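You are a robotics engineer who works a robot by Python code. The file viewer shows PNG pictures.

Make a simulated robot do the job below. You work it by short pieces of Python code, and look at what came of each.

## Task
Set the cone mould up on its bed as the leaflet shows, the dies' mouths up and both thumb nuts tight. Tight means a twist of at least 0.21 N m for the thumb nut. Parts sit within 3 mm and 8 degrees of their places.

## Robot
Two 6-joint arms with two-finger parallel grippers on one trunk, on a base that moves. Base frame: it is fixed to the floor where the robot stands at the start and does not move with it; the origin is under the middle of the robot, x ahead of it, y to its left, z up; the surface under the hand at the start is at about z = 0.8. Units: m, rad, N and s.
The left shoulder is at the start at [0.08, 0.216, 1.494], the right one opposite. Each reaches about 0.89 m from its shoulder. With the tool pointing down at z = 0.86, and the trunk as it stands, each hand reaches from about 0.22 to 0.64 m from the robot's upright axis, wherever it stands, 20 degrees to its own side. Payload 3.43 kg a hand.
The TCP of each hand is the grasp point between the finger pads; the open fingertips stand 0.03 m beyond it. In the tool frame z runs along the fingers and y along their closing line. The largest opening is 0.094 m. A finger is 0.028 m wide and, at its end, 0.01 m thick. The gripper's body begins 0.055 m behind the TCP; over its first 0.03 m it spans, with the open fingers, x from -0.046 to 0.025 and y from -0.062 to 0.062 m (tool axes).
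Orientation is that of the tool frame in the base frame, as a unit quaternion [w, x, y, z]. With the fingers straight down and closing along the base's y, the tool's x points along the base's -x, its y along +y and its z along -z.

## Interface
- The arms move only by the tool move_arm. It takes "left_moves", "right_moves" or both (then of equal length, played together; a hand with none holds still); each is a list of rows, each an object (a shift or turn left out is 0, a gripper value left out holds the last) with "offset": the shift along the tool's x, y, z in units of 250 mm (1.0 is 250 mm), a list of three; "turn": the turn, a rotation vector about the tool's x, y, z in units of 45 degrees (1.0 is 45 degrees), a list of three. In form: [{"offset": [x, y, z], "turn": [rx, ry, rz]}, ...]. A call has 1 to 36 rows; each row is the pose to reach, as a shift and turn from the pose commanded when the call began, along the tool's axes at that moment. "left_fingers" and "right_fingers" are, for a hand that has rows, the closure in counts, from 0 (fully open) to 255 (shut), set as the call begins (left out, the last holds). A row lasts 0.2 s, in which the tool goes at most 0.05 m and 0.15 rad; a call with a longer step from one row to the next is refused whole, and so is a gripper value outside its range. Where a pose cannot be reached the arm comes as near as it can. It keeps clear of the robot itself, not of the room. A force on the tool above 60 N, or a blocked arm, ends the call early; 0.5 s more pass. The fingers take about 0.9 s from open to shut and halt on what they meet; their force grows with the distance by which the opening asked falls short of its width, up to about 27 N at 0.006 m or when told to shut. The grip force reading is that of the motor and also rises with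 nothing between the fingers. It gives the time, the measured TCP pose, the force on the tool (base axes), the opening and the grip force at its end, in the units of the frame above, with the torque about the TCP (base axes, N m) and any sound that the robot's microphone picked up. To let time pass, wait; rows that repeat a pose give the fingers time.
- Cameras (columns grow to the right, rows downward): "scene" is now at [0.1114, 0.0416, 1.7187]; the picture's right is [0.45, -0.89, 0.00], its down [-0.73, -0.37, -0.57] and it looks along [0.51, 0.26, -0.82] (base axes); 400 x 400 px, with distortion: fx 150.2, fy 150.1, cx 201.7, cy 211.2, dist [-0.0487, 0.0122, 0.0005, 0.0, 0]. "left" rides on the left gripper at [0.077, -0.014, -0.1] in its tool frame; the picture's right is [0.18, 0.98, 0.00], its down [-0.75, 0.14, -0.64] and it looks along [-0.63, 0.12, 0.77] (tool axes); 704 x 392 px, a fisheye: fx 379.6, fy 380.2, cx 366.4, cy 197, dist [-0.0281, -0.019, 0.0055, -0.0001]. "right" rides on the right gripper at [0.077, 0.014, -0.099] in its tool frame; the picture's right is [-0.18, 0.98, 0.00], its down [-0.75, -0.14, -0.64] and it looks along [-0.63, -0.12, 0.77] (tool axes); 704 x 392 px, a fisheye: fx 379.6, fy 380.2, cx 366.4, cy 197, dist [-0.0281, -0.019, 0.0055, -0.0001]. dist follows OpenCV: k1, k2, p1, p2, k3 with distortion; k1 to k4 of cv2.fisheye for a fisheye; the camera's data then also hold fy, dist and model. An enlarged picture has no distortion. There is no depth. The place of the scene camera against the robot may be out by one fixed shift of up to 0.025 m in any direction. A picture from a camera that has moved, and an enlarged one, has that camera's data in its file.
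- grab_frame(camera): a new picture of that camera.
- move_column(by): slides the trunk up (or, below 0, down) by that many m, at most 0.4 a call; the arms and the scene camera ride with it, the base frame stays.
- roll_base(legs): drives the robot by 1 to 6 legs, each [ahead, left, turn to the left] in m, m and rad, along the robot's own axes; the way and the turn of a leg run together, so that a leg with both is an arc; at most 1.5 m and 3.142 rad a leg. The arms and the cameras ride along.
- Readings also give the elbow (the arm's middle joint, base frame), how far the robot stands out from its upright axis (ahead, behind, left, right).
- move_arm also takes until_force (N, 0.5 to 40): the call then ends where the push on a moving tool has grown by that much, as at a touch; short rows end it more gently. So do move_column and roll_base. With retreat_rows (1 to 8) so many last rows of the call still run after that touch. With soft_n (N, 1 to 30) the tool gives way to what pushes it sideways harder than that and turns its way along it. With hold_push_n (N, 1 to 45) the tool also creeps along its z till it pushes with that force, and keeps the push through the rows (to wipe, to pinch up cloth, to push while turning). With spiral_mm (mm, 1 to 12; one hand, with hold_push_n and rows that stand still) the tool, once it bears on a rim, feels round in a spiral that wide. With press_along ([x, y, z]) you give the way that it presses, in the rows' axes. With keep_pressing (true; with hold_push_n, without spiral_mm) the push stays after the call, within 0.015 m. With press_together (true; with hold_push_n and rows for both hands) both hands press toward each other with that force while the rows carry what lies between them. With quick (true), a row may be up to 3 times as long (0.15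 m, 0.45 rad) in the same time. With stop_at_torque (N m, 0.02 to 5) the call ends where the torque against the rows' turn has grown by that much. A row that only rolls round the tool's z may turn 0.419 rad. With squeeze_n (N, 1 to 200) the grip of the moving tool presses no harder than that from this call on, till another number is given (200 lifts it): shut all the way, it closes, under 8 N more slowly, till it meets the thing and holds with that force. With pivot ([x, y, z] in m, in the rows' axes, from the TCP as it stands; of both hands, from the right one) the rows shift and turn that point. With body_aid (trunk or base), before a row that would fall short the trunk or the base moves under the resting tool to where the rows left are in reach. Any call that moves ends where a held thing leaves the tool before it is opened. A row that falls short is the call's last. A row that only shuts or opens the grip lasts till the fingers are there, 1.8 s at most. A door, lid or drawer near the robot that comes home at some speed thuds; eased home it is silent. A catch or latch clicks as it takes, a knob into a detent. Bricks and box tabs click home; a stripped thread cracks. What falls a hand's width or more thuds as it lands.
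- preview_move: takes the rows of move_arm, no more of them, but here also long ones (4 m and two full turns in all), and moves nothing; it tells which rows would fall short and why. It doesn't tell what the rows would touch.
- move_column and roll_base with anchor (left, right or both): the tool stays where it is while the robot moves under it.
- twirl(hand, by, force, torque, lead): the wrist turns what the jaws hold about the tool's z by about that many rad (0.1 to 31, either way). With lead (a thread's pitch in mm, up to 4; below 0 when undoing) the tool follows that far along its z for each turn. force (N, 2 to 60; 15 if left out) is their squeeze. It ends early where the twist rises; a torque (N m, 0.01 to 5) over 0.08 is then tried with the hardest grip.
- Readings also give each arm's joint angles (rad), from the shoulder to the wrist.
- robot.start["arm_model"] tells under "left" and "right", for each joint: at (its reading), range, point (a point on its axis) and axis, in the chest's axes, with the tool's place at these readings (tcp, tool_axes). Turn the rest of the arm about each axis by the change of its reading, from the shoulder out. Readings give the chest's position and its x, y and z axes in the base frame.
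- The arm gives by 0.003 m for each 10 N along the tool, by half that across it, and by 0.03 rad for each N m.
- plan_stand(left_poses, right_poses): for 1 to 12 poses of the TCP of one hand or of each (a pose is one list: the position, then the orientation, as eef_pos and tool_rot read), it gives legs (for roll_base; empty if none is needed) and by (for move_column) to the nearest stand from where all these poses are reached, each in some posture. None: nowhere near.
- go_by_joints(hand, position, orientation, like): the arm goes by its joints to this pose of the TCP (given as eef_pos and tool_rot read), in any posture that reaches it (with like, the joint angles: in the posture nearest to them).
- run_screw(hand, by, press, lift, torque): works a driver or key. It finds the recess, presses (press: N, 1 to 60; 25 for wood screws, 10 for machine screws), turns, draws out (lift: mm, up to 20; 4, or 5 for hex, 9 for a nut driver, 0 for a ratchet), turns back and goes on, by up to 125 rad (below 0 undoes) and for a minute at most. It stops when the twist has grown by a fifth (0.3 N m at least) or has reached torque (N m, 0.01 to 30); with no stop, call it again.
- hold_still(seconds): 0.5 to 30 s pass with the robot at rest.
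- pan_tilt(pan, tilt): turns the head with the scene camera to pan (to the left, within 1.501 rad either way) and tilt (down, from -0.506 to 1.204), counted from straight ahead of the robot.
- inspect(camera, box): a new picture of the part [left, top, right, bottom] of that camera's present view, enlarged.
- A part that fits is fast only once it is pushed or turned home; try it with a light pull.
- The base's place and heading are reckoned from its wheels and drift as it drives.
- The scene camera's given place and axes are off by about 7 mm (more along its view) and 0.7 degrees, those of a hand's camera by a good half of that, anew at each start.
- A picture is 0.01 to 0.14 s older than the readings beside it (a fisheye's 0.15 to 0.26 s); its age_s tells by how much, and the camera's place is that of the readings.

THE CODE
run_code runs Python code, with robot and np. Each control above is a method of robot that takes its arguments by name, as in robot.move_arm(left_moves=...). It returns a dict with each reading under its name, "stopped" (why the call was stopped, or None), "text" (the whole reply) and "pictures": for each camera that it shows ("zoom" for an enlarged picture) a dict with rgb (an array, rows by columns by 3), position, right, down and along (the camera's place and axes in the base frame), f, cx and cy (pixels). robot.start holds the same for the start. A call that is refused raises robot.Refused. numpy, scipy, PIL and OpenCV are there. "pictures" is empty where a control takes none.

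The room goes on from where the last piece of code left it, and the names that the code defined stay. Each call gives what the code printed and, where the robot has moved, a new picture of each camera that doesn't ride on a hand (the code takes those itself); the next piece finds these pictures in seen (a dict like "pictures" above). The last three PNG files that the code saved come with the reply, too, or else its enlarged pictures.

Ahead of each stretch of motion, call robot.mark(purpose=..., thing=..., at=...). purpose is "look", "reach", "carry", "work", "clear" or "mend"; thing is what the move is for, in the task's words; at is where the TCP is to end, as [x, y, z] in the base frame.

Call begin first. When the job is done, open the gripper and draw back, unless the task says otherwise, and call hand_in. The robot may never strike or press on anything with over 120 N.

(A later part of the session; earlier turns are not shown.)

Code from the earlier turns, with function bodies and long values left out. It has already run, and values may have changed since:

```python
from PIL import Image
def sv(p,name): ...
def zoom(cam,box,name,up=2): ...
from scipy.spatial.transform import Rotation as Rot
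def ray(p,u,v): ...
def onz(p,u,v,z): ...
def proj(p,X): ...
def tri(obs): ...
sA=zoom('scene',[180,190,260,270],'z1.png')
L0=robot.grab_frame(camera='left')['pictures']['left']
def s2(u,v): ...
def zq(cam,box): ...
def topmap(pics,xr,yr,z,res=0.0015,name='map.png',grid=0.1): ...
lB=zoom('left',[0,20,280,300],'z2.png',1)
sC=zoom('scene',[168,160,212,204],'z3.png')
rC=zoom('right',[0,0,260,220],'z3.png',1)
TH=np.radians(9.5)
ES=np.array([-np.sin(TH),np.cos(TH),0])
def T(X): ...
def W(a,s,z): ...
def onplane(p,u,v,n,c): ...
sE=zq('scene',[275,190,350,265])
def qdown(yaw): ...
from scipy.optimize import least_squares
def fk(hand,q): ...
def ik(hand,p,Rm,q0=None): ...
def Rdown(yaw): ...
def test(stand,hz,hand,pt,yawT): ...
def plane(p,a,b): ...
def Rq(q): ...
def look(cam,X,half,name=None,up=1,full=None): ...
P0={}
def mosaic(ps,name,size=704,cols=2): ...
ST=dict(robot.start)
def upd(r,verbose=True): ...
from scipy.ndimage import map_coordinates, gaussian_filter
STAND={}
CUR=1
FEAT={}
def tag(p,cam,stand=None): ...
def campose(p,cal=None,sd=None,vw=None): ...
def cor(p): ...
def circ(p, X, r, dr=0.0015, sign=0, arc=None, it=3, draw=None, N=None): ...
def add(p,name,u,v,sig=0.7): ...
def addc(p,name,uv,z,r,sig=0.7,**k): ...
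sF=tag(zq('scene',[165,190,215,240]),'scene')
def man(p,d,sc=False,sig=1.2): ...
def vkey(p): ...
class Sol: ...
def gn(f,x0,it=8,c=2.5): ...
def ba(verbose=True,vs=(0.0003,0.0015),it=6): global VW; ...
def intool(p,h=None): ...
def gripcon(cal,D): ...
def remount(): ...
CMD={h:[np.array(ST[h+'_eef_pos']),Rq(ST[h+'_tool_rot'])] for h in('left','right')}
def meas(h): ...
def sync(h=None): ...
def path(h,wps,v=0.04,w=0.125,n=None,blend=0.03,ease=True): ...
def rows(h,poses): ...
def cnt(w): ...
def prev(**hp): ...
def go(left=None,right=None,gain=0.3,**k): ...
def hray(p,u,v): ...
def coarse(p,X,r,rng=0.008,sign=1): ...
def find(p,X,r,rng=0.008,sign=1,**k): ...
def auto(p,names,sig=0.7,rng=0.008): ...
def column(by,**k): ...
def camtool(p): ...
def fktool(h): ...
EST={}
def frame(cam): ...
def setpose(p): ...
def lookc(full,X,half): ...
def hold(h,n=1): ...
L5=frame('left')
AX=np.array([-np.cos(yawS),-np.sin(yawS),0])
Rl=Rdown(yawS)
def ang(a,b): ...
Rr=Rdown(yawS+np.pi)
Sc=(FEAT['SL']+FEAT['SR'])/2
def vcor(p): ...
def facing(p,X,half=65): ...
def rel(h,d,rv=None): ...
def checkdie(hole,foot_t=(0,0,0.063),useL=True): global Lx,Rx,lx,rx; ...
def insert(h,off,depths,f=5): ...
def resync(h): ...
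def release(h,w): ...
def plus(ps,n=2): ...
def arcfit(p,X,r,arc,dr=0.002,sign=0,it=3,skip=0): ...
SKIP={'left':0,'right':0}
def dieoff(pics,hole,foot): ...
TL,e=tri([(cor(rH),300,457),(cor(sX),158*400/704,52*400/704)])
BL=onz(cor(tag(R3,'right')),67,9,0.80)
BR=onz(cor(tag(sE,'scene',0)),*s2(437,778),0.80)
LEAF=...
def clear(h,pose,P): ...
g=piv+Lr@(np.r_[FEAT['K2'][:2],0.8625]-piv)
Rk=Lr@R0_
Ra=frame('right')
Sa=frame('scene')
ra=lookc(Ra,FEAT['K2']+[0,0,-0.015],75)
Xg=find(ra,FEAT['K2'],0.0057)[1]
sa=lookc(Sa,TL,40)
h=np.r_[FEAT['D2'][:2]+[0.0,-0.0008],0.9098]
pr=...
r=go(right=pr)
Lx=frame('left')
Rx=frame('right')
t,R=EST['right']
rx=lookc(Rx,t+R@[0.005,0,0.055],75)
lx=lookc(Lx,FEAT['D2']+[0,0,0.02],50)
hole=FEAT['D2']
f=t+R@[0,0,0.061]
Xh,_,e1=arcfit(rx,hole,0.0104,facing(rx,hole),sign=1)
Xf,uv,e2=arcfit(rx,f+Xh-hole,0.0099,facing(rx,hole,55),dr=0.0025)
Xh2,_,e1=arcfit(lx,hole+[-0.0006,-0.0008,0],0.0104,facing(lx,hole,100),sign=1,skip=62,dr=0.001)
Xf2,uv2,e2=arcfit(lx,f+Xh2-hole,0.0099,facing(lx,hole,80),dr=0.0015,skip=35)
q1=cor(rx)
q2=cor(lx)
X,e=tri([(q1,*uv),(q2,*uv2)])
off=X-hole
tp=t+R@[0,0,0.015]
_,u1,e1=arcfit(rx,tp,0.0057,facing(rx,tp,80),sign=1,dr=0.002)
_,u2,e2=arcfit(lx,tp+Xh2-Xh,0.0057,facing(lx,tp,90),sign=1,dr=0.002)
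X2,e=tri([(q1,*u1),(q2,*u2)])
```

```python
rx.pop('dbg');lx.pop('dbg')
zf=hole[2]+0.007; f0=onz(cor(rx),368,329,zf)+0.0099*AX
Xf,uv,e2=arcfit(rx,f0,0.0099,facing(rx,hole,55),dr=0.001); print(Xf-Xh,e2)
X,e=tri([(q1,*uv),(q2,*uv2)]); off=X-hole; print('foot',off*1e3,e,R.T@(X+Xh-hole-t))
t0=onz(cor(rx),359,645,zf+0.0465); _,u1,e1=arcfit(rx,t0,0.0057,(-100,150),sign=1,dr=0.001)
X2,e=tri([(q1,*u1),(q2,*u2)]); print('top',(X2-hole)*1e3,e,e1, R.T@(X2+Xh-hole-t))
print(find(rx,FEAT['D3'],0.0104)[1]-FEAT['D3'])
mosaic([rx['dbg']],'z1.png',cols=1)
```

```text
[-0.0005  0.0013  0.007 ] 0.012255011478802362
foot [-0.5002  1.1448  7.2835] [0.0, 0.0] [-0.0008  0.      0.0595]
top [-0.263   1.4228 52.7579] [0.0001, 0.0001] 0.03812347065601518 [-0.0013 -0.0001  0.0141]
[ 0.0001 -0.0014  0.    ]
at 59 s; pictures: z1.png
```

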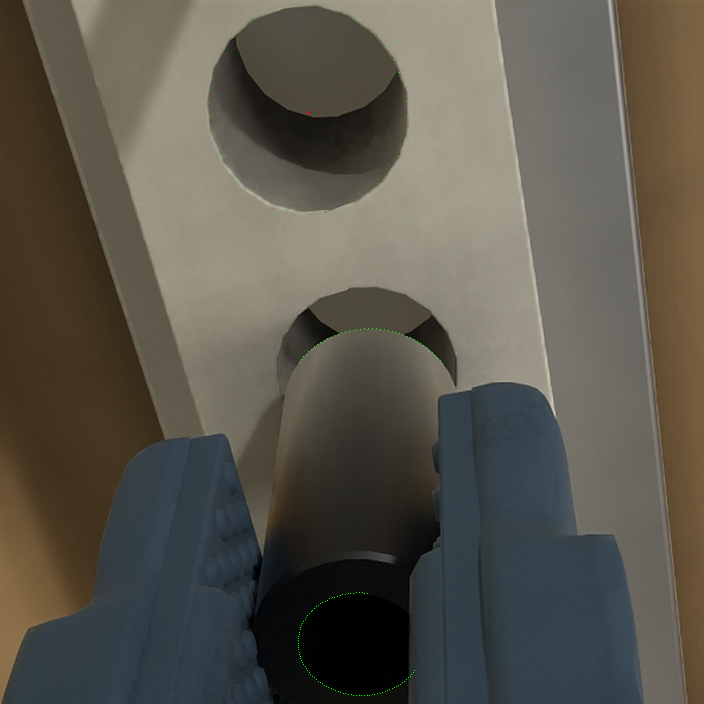

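```python
r=insert('right',[off[0],off[1]-0.0003],[1.5,4,6,7.5,9,11,15,20,25,30,34,37,38.5,40])
```

```text
t 62.3 stopped: stopped in row 14 (right hand): the force on the tool changed by as much as was asked; the commanded pose now lies on the row's line, as far along as the tool got chest z 1.4944 {"right joints allow a turn about the tool's z of": [4.014, -1.745], 'stopped in row 14 (right hand)': "the force on the tool changed by as much as was asked; the commanded pose now lies on the row's line, as far along as the tool got"}
  right [0.5593 0.2238 0.874 ] err mm [ 1.7 -0.3  4.4] mrad [ 3.  3. -4.] F [1.0, -1.1, -0.2] M [0.0, -0.04, -0.01] open 0.0191 grip 26.7
at 62 s; pictures: scene
```

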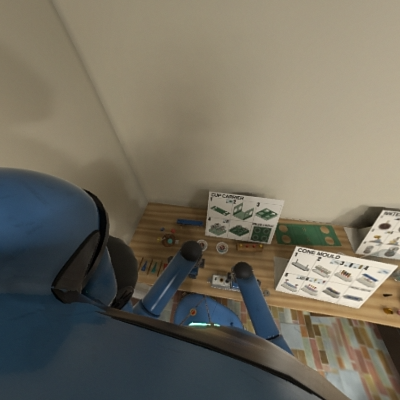

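```python
resync('right'); resync('left')
tiles=[cor(tag(zq('scene',[x,y,x+100,y+100]),'scene')) for x,y in [(120,190),(190,190),(250,200),(300,200),(300,260),(240,240),(170,225)]]
m=topmap(tiles,(0.3,1.25),(-1.1,1.0),0.8,grid=0)
print(T(onz(cor(tag(sE,'scene',0)),*s2(527,660),0.815)))
sN=P0['scene','R']
```

```text
[ 0.6322 -0.5735  0.815 ]
at 62 s; pictures: map.png
```

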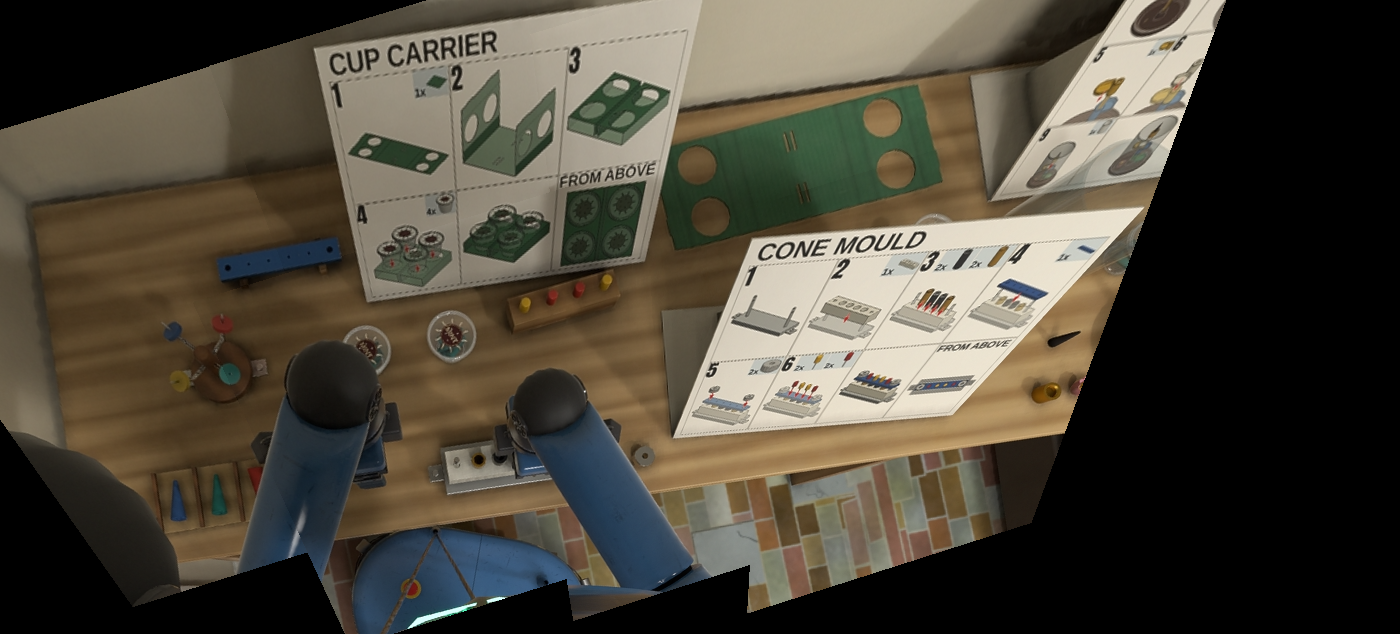

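```python
tag(rC,'right',0);tag(lB,'left',0)
for n,uv in dict(slip1=(215,300),slip1b=(210,365),slip2=(108,225),sofa=(210,402),sofa2=(405,605),chair=(152,330),leg=(510,545)).items(): print(n,T(onz(cor(rC),*uv,0.0)))
print('leg',T(onz(cor(lB),250,388,0)))
Sx=frame('scene'); a=lookc(Sx,W(0.35,-0.6,0),55); sv(a,'z1.png')
m=topmap([cor(a)]+tiles[4:6],(-0.3,0.9),(-1.3,0.3),0.0,res=0.002)
```

```text
slip1 [-0.1603 -1.0366  0.    ]
slip1b [-0.0966 -1.1877  0.    ]
slip2 [-0.3077 -1.1245  0.    ]
sofa [-0.0518 -1.2799  0.    ]
sofa2 [ 0.6077 -1.3124  0.    ]
chair [-0.1857 -1.2464  0.    ]
leg [ 0.5608 -0.7501  0.    ]
leg [ 0.5512 -0.7604  0.    ]
at 62 s; pictures: z1.png, map.png
```

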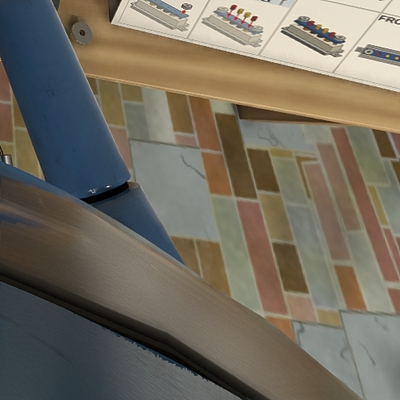

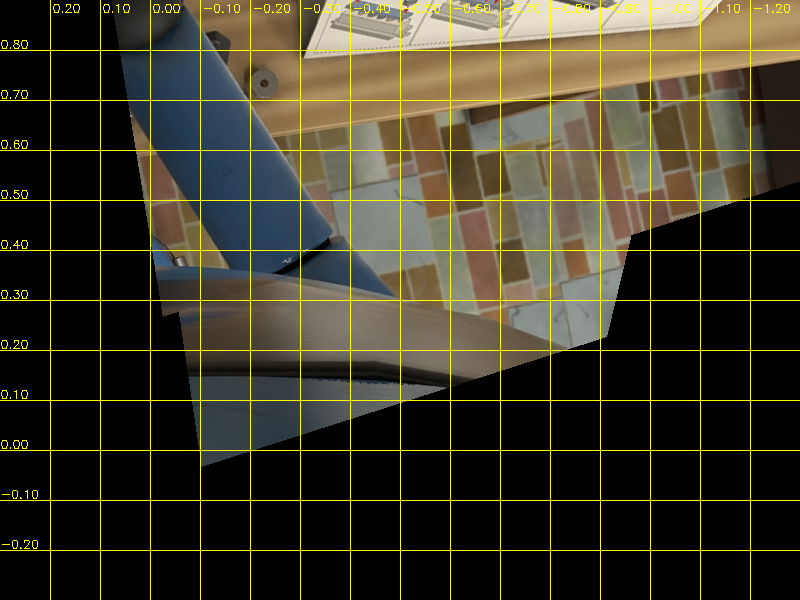

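```python
robot.mark(purpose='clear',thing='second black die',at=W(0.55,-0.02,1.005).tolist())
release('right',0.042)
Pc=(FEAT['P0']+FEAT['P5'])/2; d=FEAT['P0']-FEAT['P5']; yawP=np.arctan2(d[1],d[0])-np.pi; Rp=Rdown(yawP); gp=np.r_[Pc[:2],0.838]
p=CMD['right'][0]
pr=plus(path('right',[(np.r_[p[:2],0.94],Rr),(W(0.55,-0.02,1.005),Rdown(TH+0.2))],n=16,blend=0.025))
pl=plus(path('left',[(gp+[-0.01,-0.003,0.11],Rp),(gp,Rp)],n=16,blend=0.05))
print(min(clear('right',a,LEAF)[0].min() for a in pr)); print([T(a[0]).round(3).tolist() for a in pl[-9:]])
ok=prev(left=pl,right=pr)
if 'every row is in reach' in ok:
    robot.mark(purpose='reach',thing='blue pin plate',at=gp.tolist())
    r=go(left=pl,right=pr,left_fingers=cnt(0.056))
    La=frame('left'); t,R=EST['left']; print(t); la=lookc(La,t+R@[0.015,0,0.02],130)
    for n in ('P1','P2','P3','P4'):
        w,X,rr,res=find(la,FEAT[n],0.0019); print(n,X-FEAT[n],R.T@(X-t),rr)
    sv(La,'z1.png')
```

```text
t 63.4 stopped: None chest z 1.4944 {'left_mean force': [-0.14, -0.18, 0.02], 'right_mean force': [-0.25, -0.11, 0.92], "right joints allow a turn about the tool's z of": [4.014, -1.745]}
  right [0.5592 0.2239 0.874 ] err mm [ 0.7 -0.5 -0.3] mrad [-1.  2. -1.] F [-0.3, -0.5, 1.2] M [0.0, 0.04, -0.01] open 0.0422 grip 0.3
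0.11141203903163947
[[0.875, 0.413, 0.956], [0.901, 0.421, 0.947], [0.919, 0.426, 0.929], [0.928, 0.428, 0.903], [0.931, 0.428, 0.87], [0.934, 0.429, 0.846], [0.934, 0.429, 0.838], [0.934, 0.429, 0.838], [0.934, 0.429, 0.838]]
every row is in reach
t 67.2 stopped: None chest z 1.4944 {'left_mean force': [0.34, -0.22, -0.01], 'right_mean force': [-0.18, 0.08, -0.43], "left joints allow a turn about the tool's z of": [1.396, -4.538], "right joints allow a turn about the tool's z of": [3.316, -2.618]}
  left [0.8507 0.5771 0.8402] err mm [ 0.  -0.   2.2] mrad [-4. -5. -2.] F [0.2, 0.5, 0.6] M [0.02, -0.02, 0.0] open 0.0559 grip 0.1
  right [0.544  0.0728 1.0039] err mm [-1.8  1.7 -1.1] mrad [-7. -7. -2.] F [-0.2, -0.6, -0.1] M [0.02, -0.02, -0.01] open 0.0417 grip 0.2
[0.8504 0.5778 0.84  ]
P1 [-0.0003 -0.0007  0.    ] [ 0.0437 -0.0005  0.0214] 0.0019540777021580147
P2 [-0.0004 -0.0007  0.    ] [ 0.0137 -0.0005  0.0216] 0.001964249606036469
P3 [-0.0005 -0.0007  0.    ] [-0.0162 -0.0005  0.0216] 0.0019055579316867406
P4 [-0.0005 -0.0006  0.    ] [-0.0462 -0.0005  0.0217] 0.0018707437584071806
at 67 s; pictures: scene, z1.png
```

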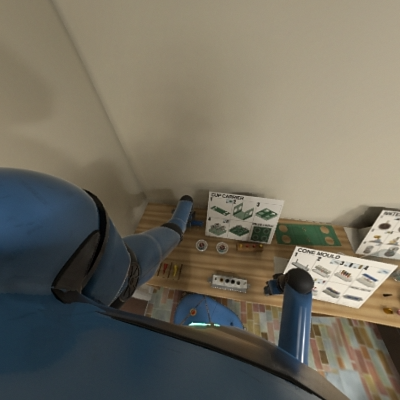

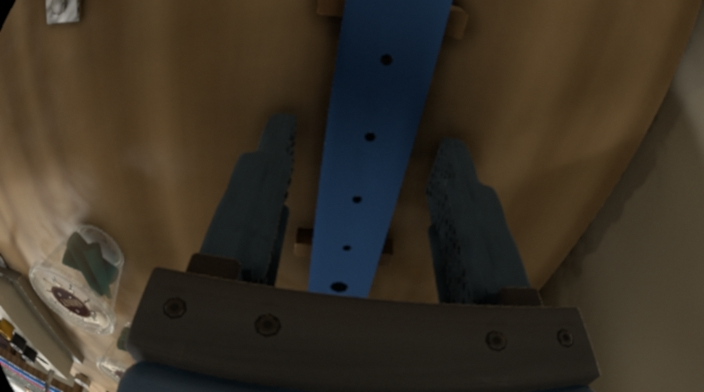

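```python
tag(L0,'left',0)
print(tri([(cor(sC),*s2(92,475)),(cor(sF),*s2(131,655)),(cor(L0),469,289),(cor(L5),45,46)]))
X,e=tri([(cor(sC),*s2(105,446)),(cor(sF),*s2(141,626)),(cor(L5),37,65)]); print(T(X),e)
Sx=frame('scene'); a=lookc(Sx,Sc+[0,0,-0.03],22); mosaic([a],'z1.png',cols=1)
```

```text
(array([0.7266, 0.6361, 0.8796]), [0.0024, 0.002, 0.0013, 0.0008])
[0.8266 0.5017 0.8945] [0.0015, 0.0015, 0.0007]
at 67 s; pictures: z1.png
```

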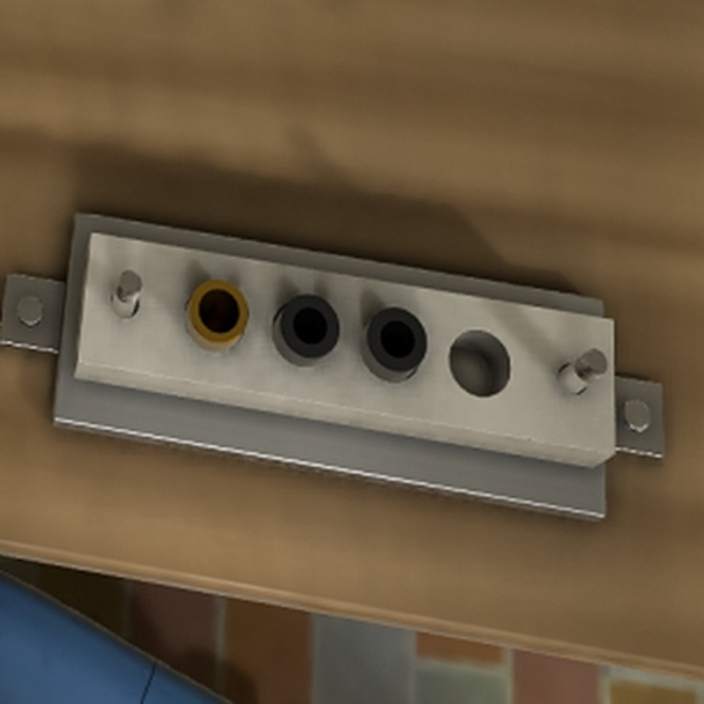

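```python
CMD['left']=list(EST['left'])
r=go(left=[rel('left',R@[-0.001,-0.0005,0.002],[0.003,0.003,0.001])]*5,left_fingers=255,gain=0.1)
assert 0.026<r['left_opening']<0.036
robot.mark(purpose='carry',thing='blue pin plate',at=W(0.56,0.47,1.0).tolist())
pl=path('left',[(gp+[-0.01,0,0.155],Rp),(W(0.56,0.47,1.0),Rl)],v=0.04,blend=0.04)
r=go(left=pl); assert r['stopped'] is None and r['left_opening']>0.026
def drive(da,ds,turn=0):
    C=np.array(ST['chest axes']); hd=np.arctan2(C[0,1],C[0,0]); d=Rot.from_euler('z',-hd-turn/2).apply(W(da,ds,0))/np.sinc(turn/2/np.pi)
    r=upd(robot.roll_base(legs=[[float(d[0]),float(d[1]),float(turn)]])); print(T(r['chest position']),r['robot x, y, heading']); sync(); return r
robot.mark(purpose='reach',thing='second brass die',at=W(0.72,-0.6,0.8625).tolist())
r=drive(-0.005,-0.60); CUR0=CUR
```

```text
t 68.3 stopped: None chest z 1.4944 {'left_mean force': [0.03, 0.23, 0.54], 'right_mean force': [0.33, -0.36, -0.06], "left joints allow a turn about the tool's z of": [1.396, -4.538]}
  left [0.8515 0.5759 0.8364] err mm [ 1.4 -0.9 -1.6] mrad [ 5. -2. -2.] F [-0.6, 0.1, -0.2] M [0.01, 0.04, 0.0] open 0.0316 grip 26.6
t 71.4 stopped: None chest z 1.4946 {'left hand out of reach, approached as far as the arm can': "row 13 (row 13: the arm would meet the robot's body; short by 0.039 m and 0.0 rad)", "left joints allow a turn about the tool's z of": [1.222, -4.712]}
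  left [0.5895 0.5614 0.9966] err mm [114.8   5.4  -3.4] mrad [ 3.  3. 15.] F [-0.2, 1.2, -2.2] M [-0.01, 0.02, -0.02] open 0.0316 grip 26.9
t 82.7 stopped: None
  left [0.6833, -0.0424, 0.9986] T [ 0.6669 -0.1546  0.9986] F [0.7, -0.8, -0.3] M [0.05, 0.02, 0.01] open 0.0316 grip 27.5
  right [0.6247, -0.5285, 1.0026] T [ 0.5289 -0.6244  1.0026] F [-0.6, -0.6, 0.2] M [-0.01, 0.0, -0.01] open 0.0417 grip 0.1
[ 0.2852 -0.3606  1.4943] [0.339, -0.3067, -0.198]
at 83 s; pictures: scene
```

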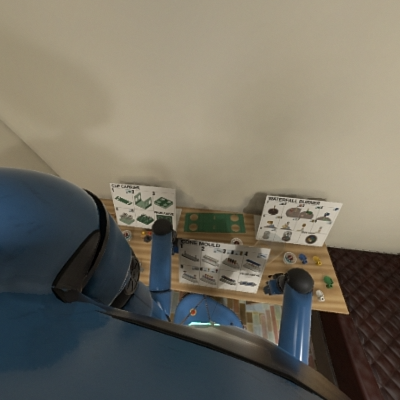

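```python
Sx=frame('scene');Rx=frame('right');Lx=frame('left'); a=lookc(Sx,W(0.72,-0.6,0.82),40); mosaic([a],'z1.png',800,cols=1)
Image.fromarray(np.hstack([Lx['rgb'],Rx['rgb']])).save('z2.png')
```

```text
at 83 s; pictures: z1.png, z2.png
```

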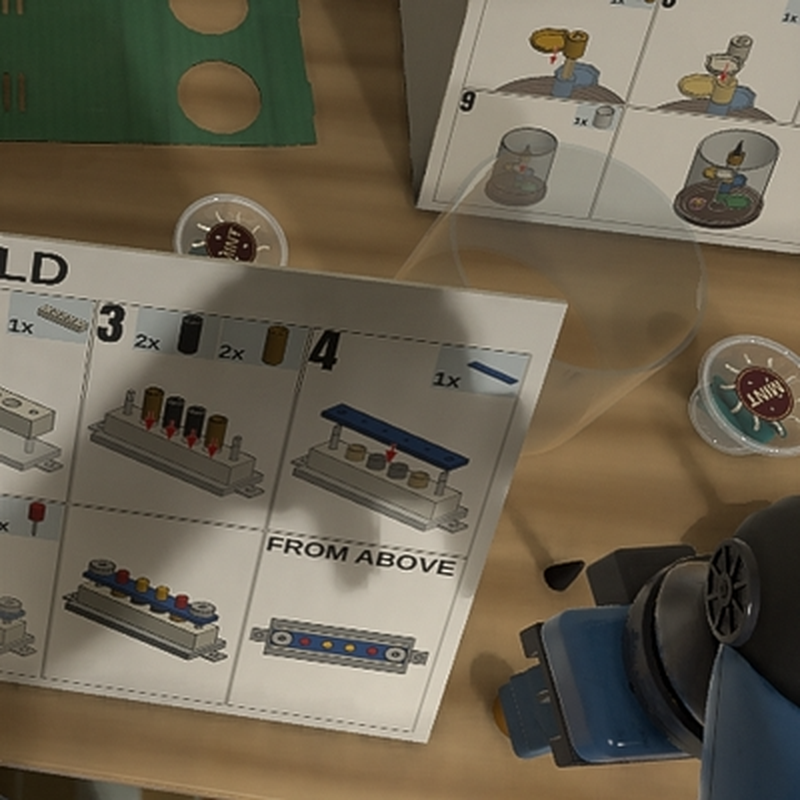

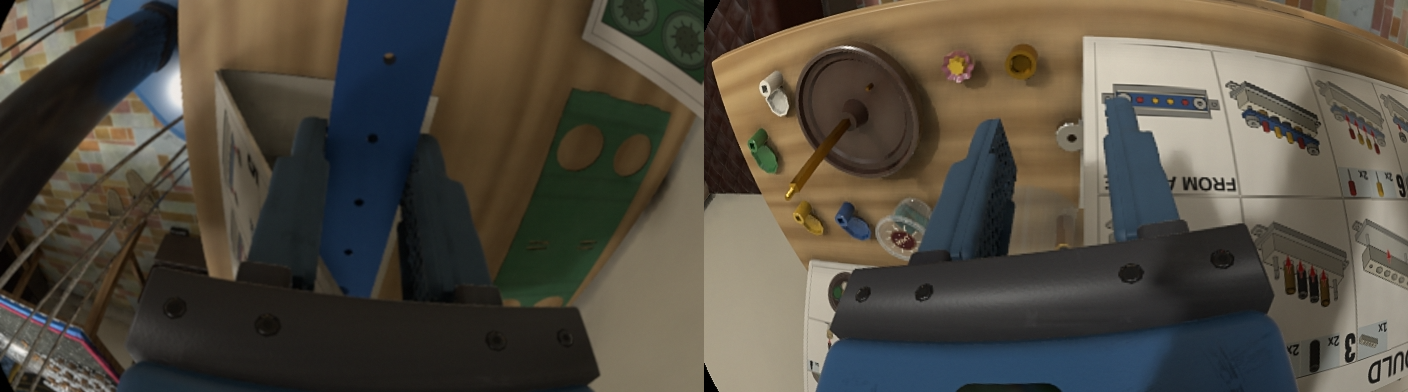

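```python
print(r['text'][-400:])
CUR=3
for s_ in (1,): STAND[s_]=np.zeros(3)
Sb=frame('scene');Rb=frame('right');Lb=frame('left')
tiles2=[cor(tag(zq('scene',[x,y,x+90,y+90]),'scene')) for x,y in [(90,180),(170,180),(250,190),(100,230),(170,225),(250,235)]]
m2=topmap(tiles2,(0.45,1.15),(-1.15,0.35),0.8,res=0.001,name='z1.png')
tl0=[cor(tag(p,'scene',0)) for p in (sE,sA)]
m0=topmap(tl0,(0.45,1.15),(-1.15,0.35),0.8,res=0.001,name='z2.png')
rb=tag(zq('right',[290,100,450,260]),'right'); setpose(rb); lb=setpose(tag(zq('left',[180,50,460,330]),'left')); mosaic([rb,lb],'z3.png')
```

```text
oint angles: [-0.229, -0.279, 0.0, 2.197, -0.007, -1.913, -0.311]
right_elbow: [0.3117, -0.5362, 1.1371]
trunk travel left (down, up): [-0.826, 0.014]
robot x, y, heading: [0.339, -0.3067, -0.198]
stands out: [0.369, 0.377, 0.422, 0.37]
chest position: [0.3408, -0.3086, 1.4943]
chest axes: [[0.9805, -0.1966, -0.0004], [0.1966, 0.9805, 0.0009], [0.0002, -0.0009, 1.0]]
head pan, tilt: [0.473, 0.962]
at 83 s; pictures: z1.png, z2.png, z3.png
```

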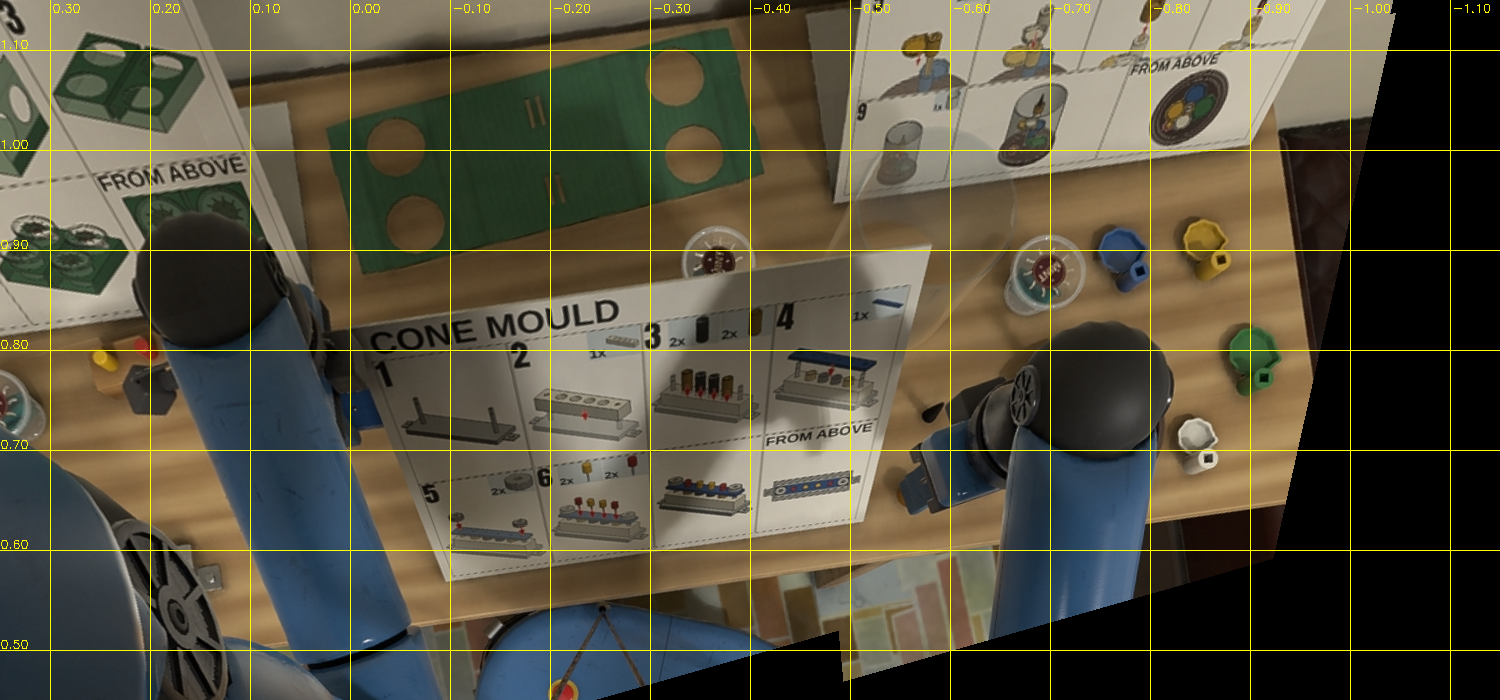

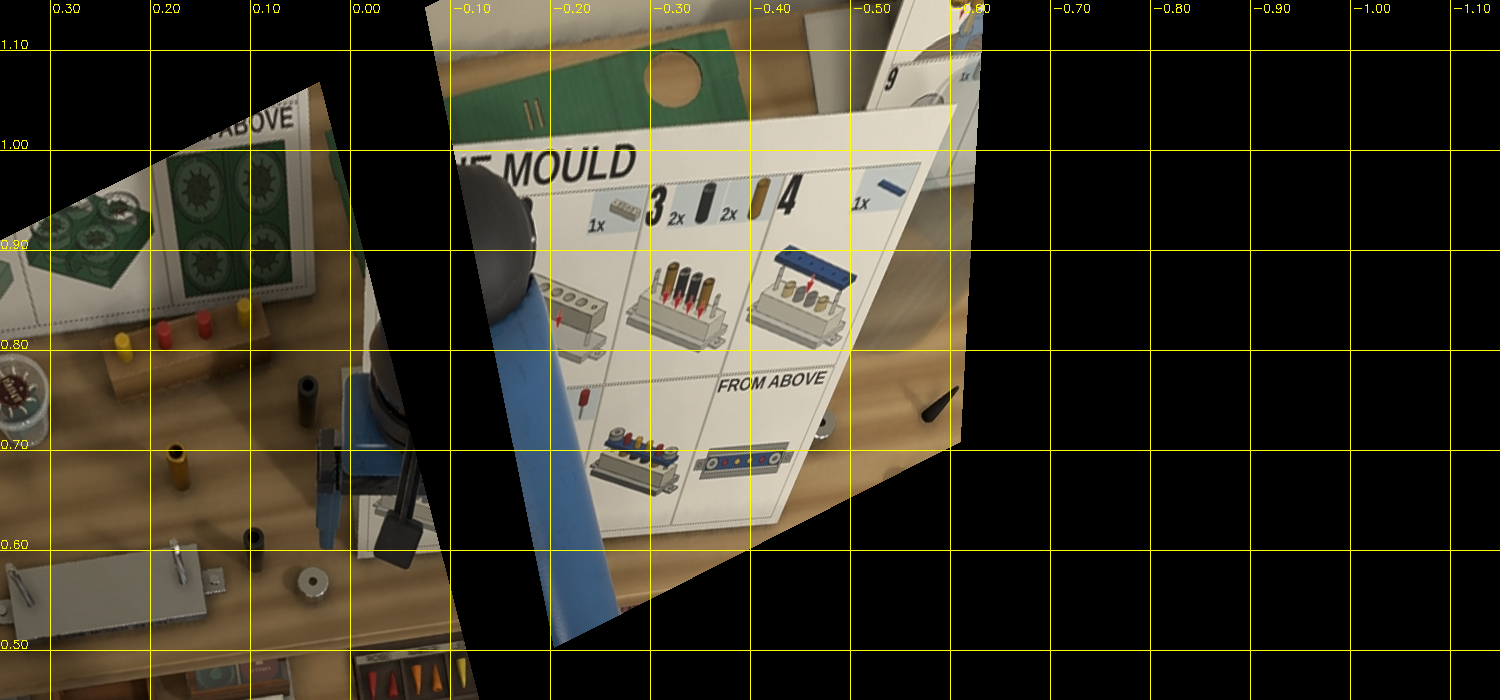

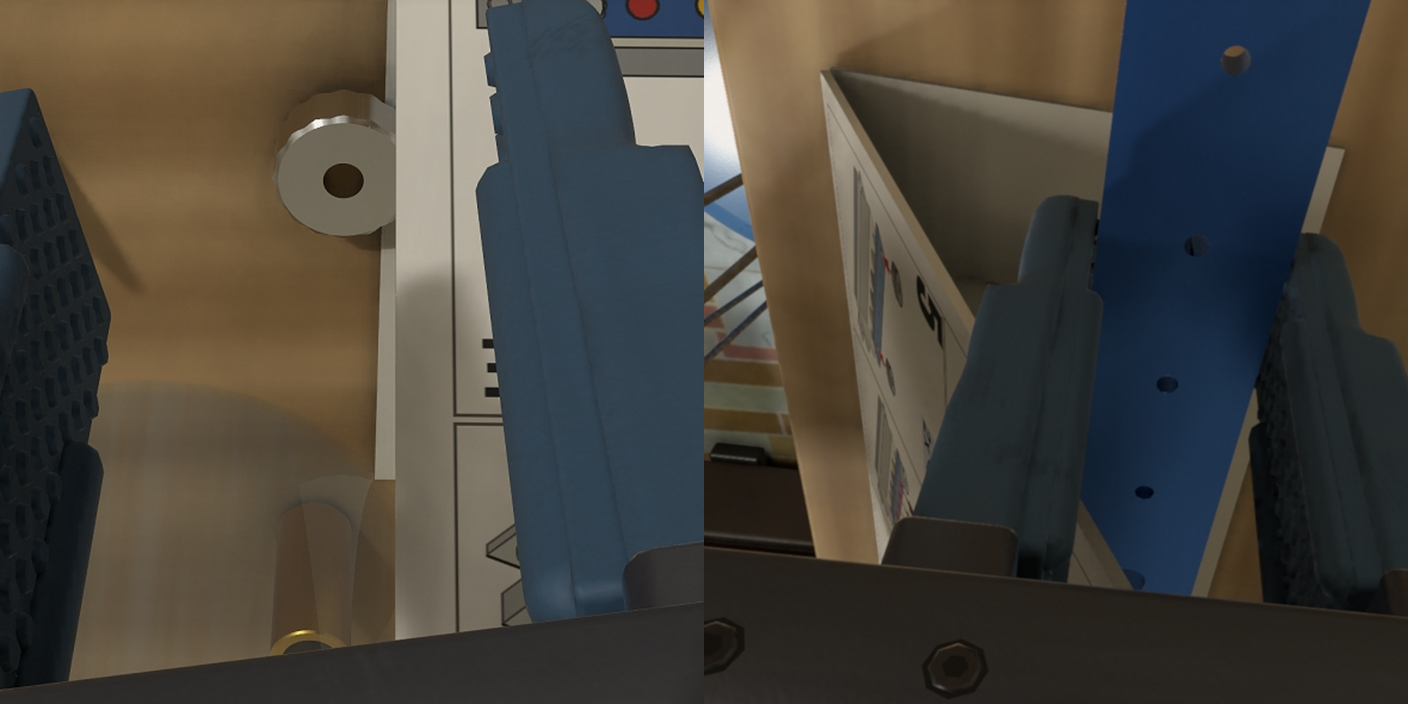

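```python
q=cor(rb)
print('die foot near',T(onz(q,315,502,0.798)),'top near',T(onz(q,309,630,0.8456)))
pts=np.array([onz(q,*uv,0.798) for uv in [(105,383),(150,379),(220,388),(280,410),(330,441),(372,480)]]); 
def fitc(pts):
    s=least_squares(lambda x:np.linalg.norm(pts[:,:2]-x[:2],axis=1)-x[2],[pts[:,0].mean()+0.04,pts[:,1].mean(),0.05]); return s.x,np.abs(s.fun).max()
c,e=fitc(pts); print('glass',c,T([c[0],c[1],0]),e,'foot corner',T(onz(q,376,479,0.80)),'nut',T(onz(q,343,180,0.815)))
sb=lookc(Sb,[0.88,-0.55,0.86],22); s0=tag(zq('scene',[225,195,315,285]),'scene')
def enh(p,lo=None):
    im=p['rgb'].astype(float); g=gaussian_filter(im,(12,12,0)); return np.clip(g+3*(gaussian_filter(im,(0.7,0.7,0))-g),0,255).astype(np.uint8)
rb2=setpose(tag(zq('right',[295,170,390,265]),'right'))
sl=lookc(Sb,[1.0,-0.53,0.86],16)
mosaic([enh(sb),enh(rb2),sl,s0],'z1.png',800)
import os; print(sorted(os.listdir('.'))[:30])
```

```text
die foot near [ 0.7365 -0.6306  0.798 ] top near [ 0.7344 -0.6311  0.8456]
glass [ 0.8608 -0.5386  0.0655] [ 0.7601 -0.6733  0.    ] 0.0004187473313344847 foot corner [ 0.7265 -0.6145  0.8   ] nut [ 0.6267 -0.6218  0.815 ]
['.link', '.mark', '.new', '.shown', 'l.png', 'map.png', 'now.json', 'pics', 'printed.txt', 'r.png', 'z1.png', 'z2.png', 'z3.png']
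at 83 s; pictures: z1.png
```

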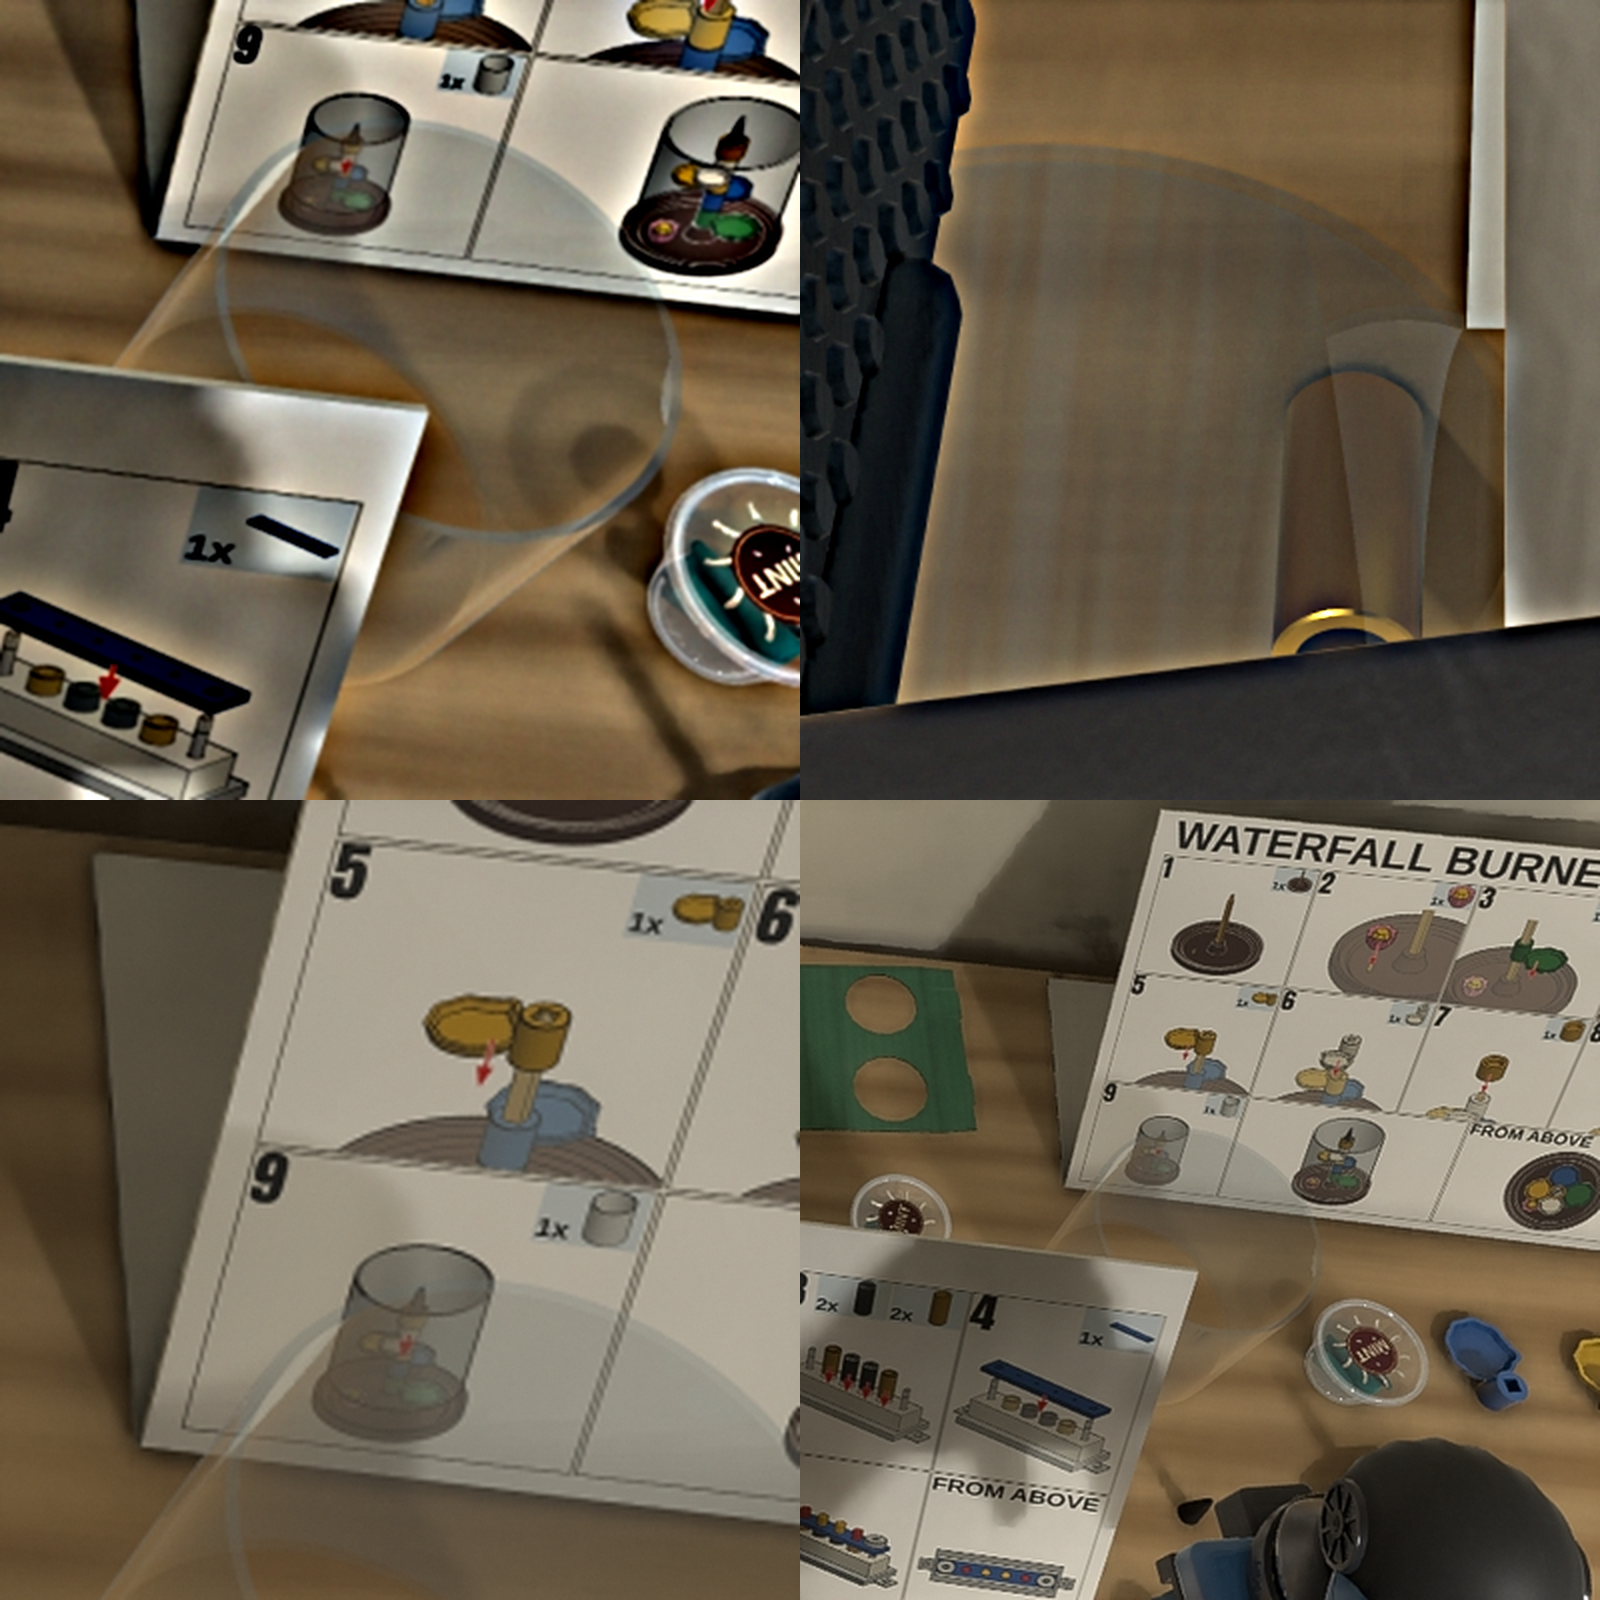

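```python
TUBE=np.array([c[0],c[1],0.798]); 
rim=[(218,270),(250,385),(430,120),(560,165),(650,260),(681,390),(640,495),(520,539),(420,520),(270,165)]
def fitrim(p,uvs):
    def f(x):
        P=np.array([onz(p,*uv,x[2]) for uv in uvs]); return np.r_[np.linalg.norm(P[:,:2]-x[:2],axis=1)-x[3],(x[:2]-TUBE[:2])]
    s=least_squares(f,[*TUBE[:2],0.95,0.065]); return s.x,s.fun
print(fitrim(cor(sb),[s2(*uv) for uv in rim]))
mosaic([enh(sE)],'z1.png',1200,cols=1)
def platepose(p,z0=0.0185):
    t,R=p['tool']; uv=[];xs=[0.045,0.015,-0.015,-0.045]
    for x in xs: uv.append(find(p,t+R@[x,0,z0],0.0019,rng=0.006)[0])
    q=cor(intool(p)); uv=np.array(uv)
    def f(a): return (proj(q,np.array([[a[0]+x*np.cos(a[2]),a[3]+x*a[4],a[1]+x*np.sin(a[2])] for x in xs]))-uv).ravel()
    s=least_squares(f,[0,z0,0,0,0]); return s.x,np.abs(s.fun).max()
print(platepose(lb))
BLn=onz(cor(lb),118,73,0.80); BRn=onz(cor(Rb),380,37,0.80); print('leaflet now',T(BLn),T(BRn),'was',T(BL),T(BR))
sc=lookc(Sb,W(0.65,-0.6,0.9),40); print(T(onz(cor(sb),*s2(427,408),1.0616)))
for n,uv,z in (('brasscup',(318,62),0.82),('flower',(254,66),0.815),('rodtop',(86,195),0.94),('rodbase',(153,110),0.82)): print(n,T(onz(cor(Rb),*uv,z)))
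print('cone',T(onz(cor(s0),*s2(388,712),0.80)),'cup1',T(onz(cor(s0),*s2(101,418),0.845)),'cup2',T(onz(cor(s0),*s2(570,552),0.845)))
```

```text
(array([ 0.8628, -0.5355,  0.9527,  0.0672]), array([ 0.0013,  0.0011, -0.0002,  0.0017,  0.0002, -0.002 , -0.0003,
       -0.0004, -0.0009, -0.0006,  0.002 ,  0.0031]))
(array([-0.0017,  0.0208,  0.024 ,  0.0003, -0.0004]), np.float64(0.36519162462860777))
leaflet now [ 0.5412 -0.1937  0.8   ] [ 0.5354 -0.6109  0.8   ] was [ 0.5849 -0.108   0.8   ] [ 0.5491 -0.5238  0.8   ]
[ 0.6869 -0.6131  1.0616]
brasscup [ 0.5497 -0.6611  0.82  ]
flower [ 0.5514 -0.7167  0.815 ]
rodtop [ 0.5863 -0.8322  0.94  ]
rodbase [ 0.5816 -0.8268  0.82  ]
cone [ 0.6297 -0.6918  0.8   ] cup1 [ 0.7958 -0.5017  0.845 ] cup2 [ 0.7333 -0.8085  0.845 ]
at 83 s; pictures: z1.png
```

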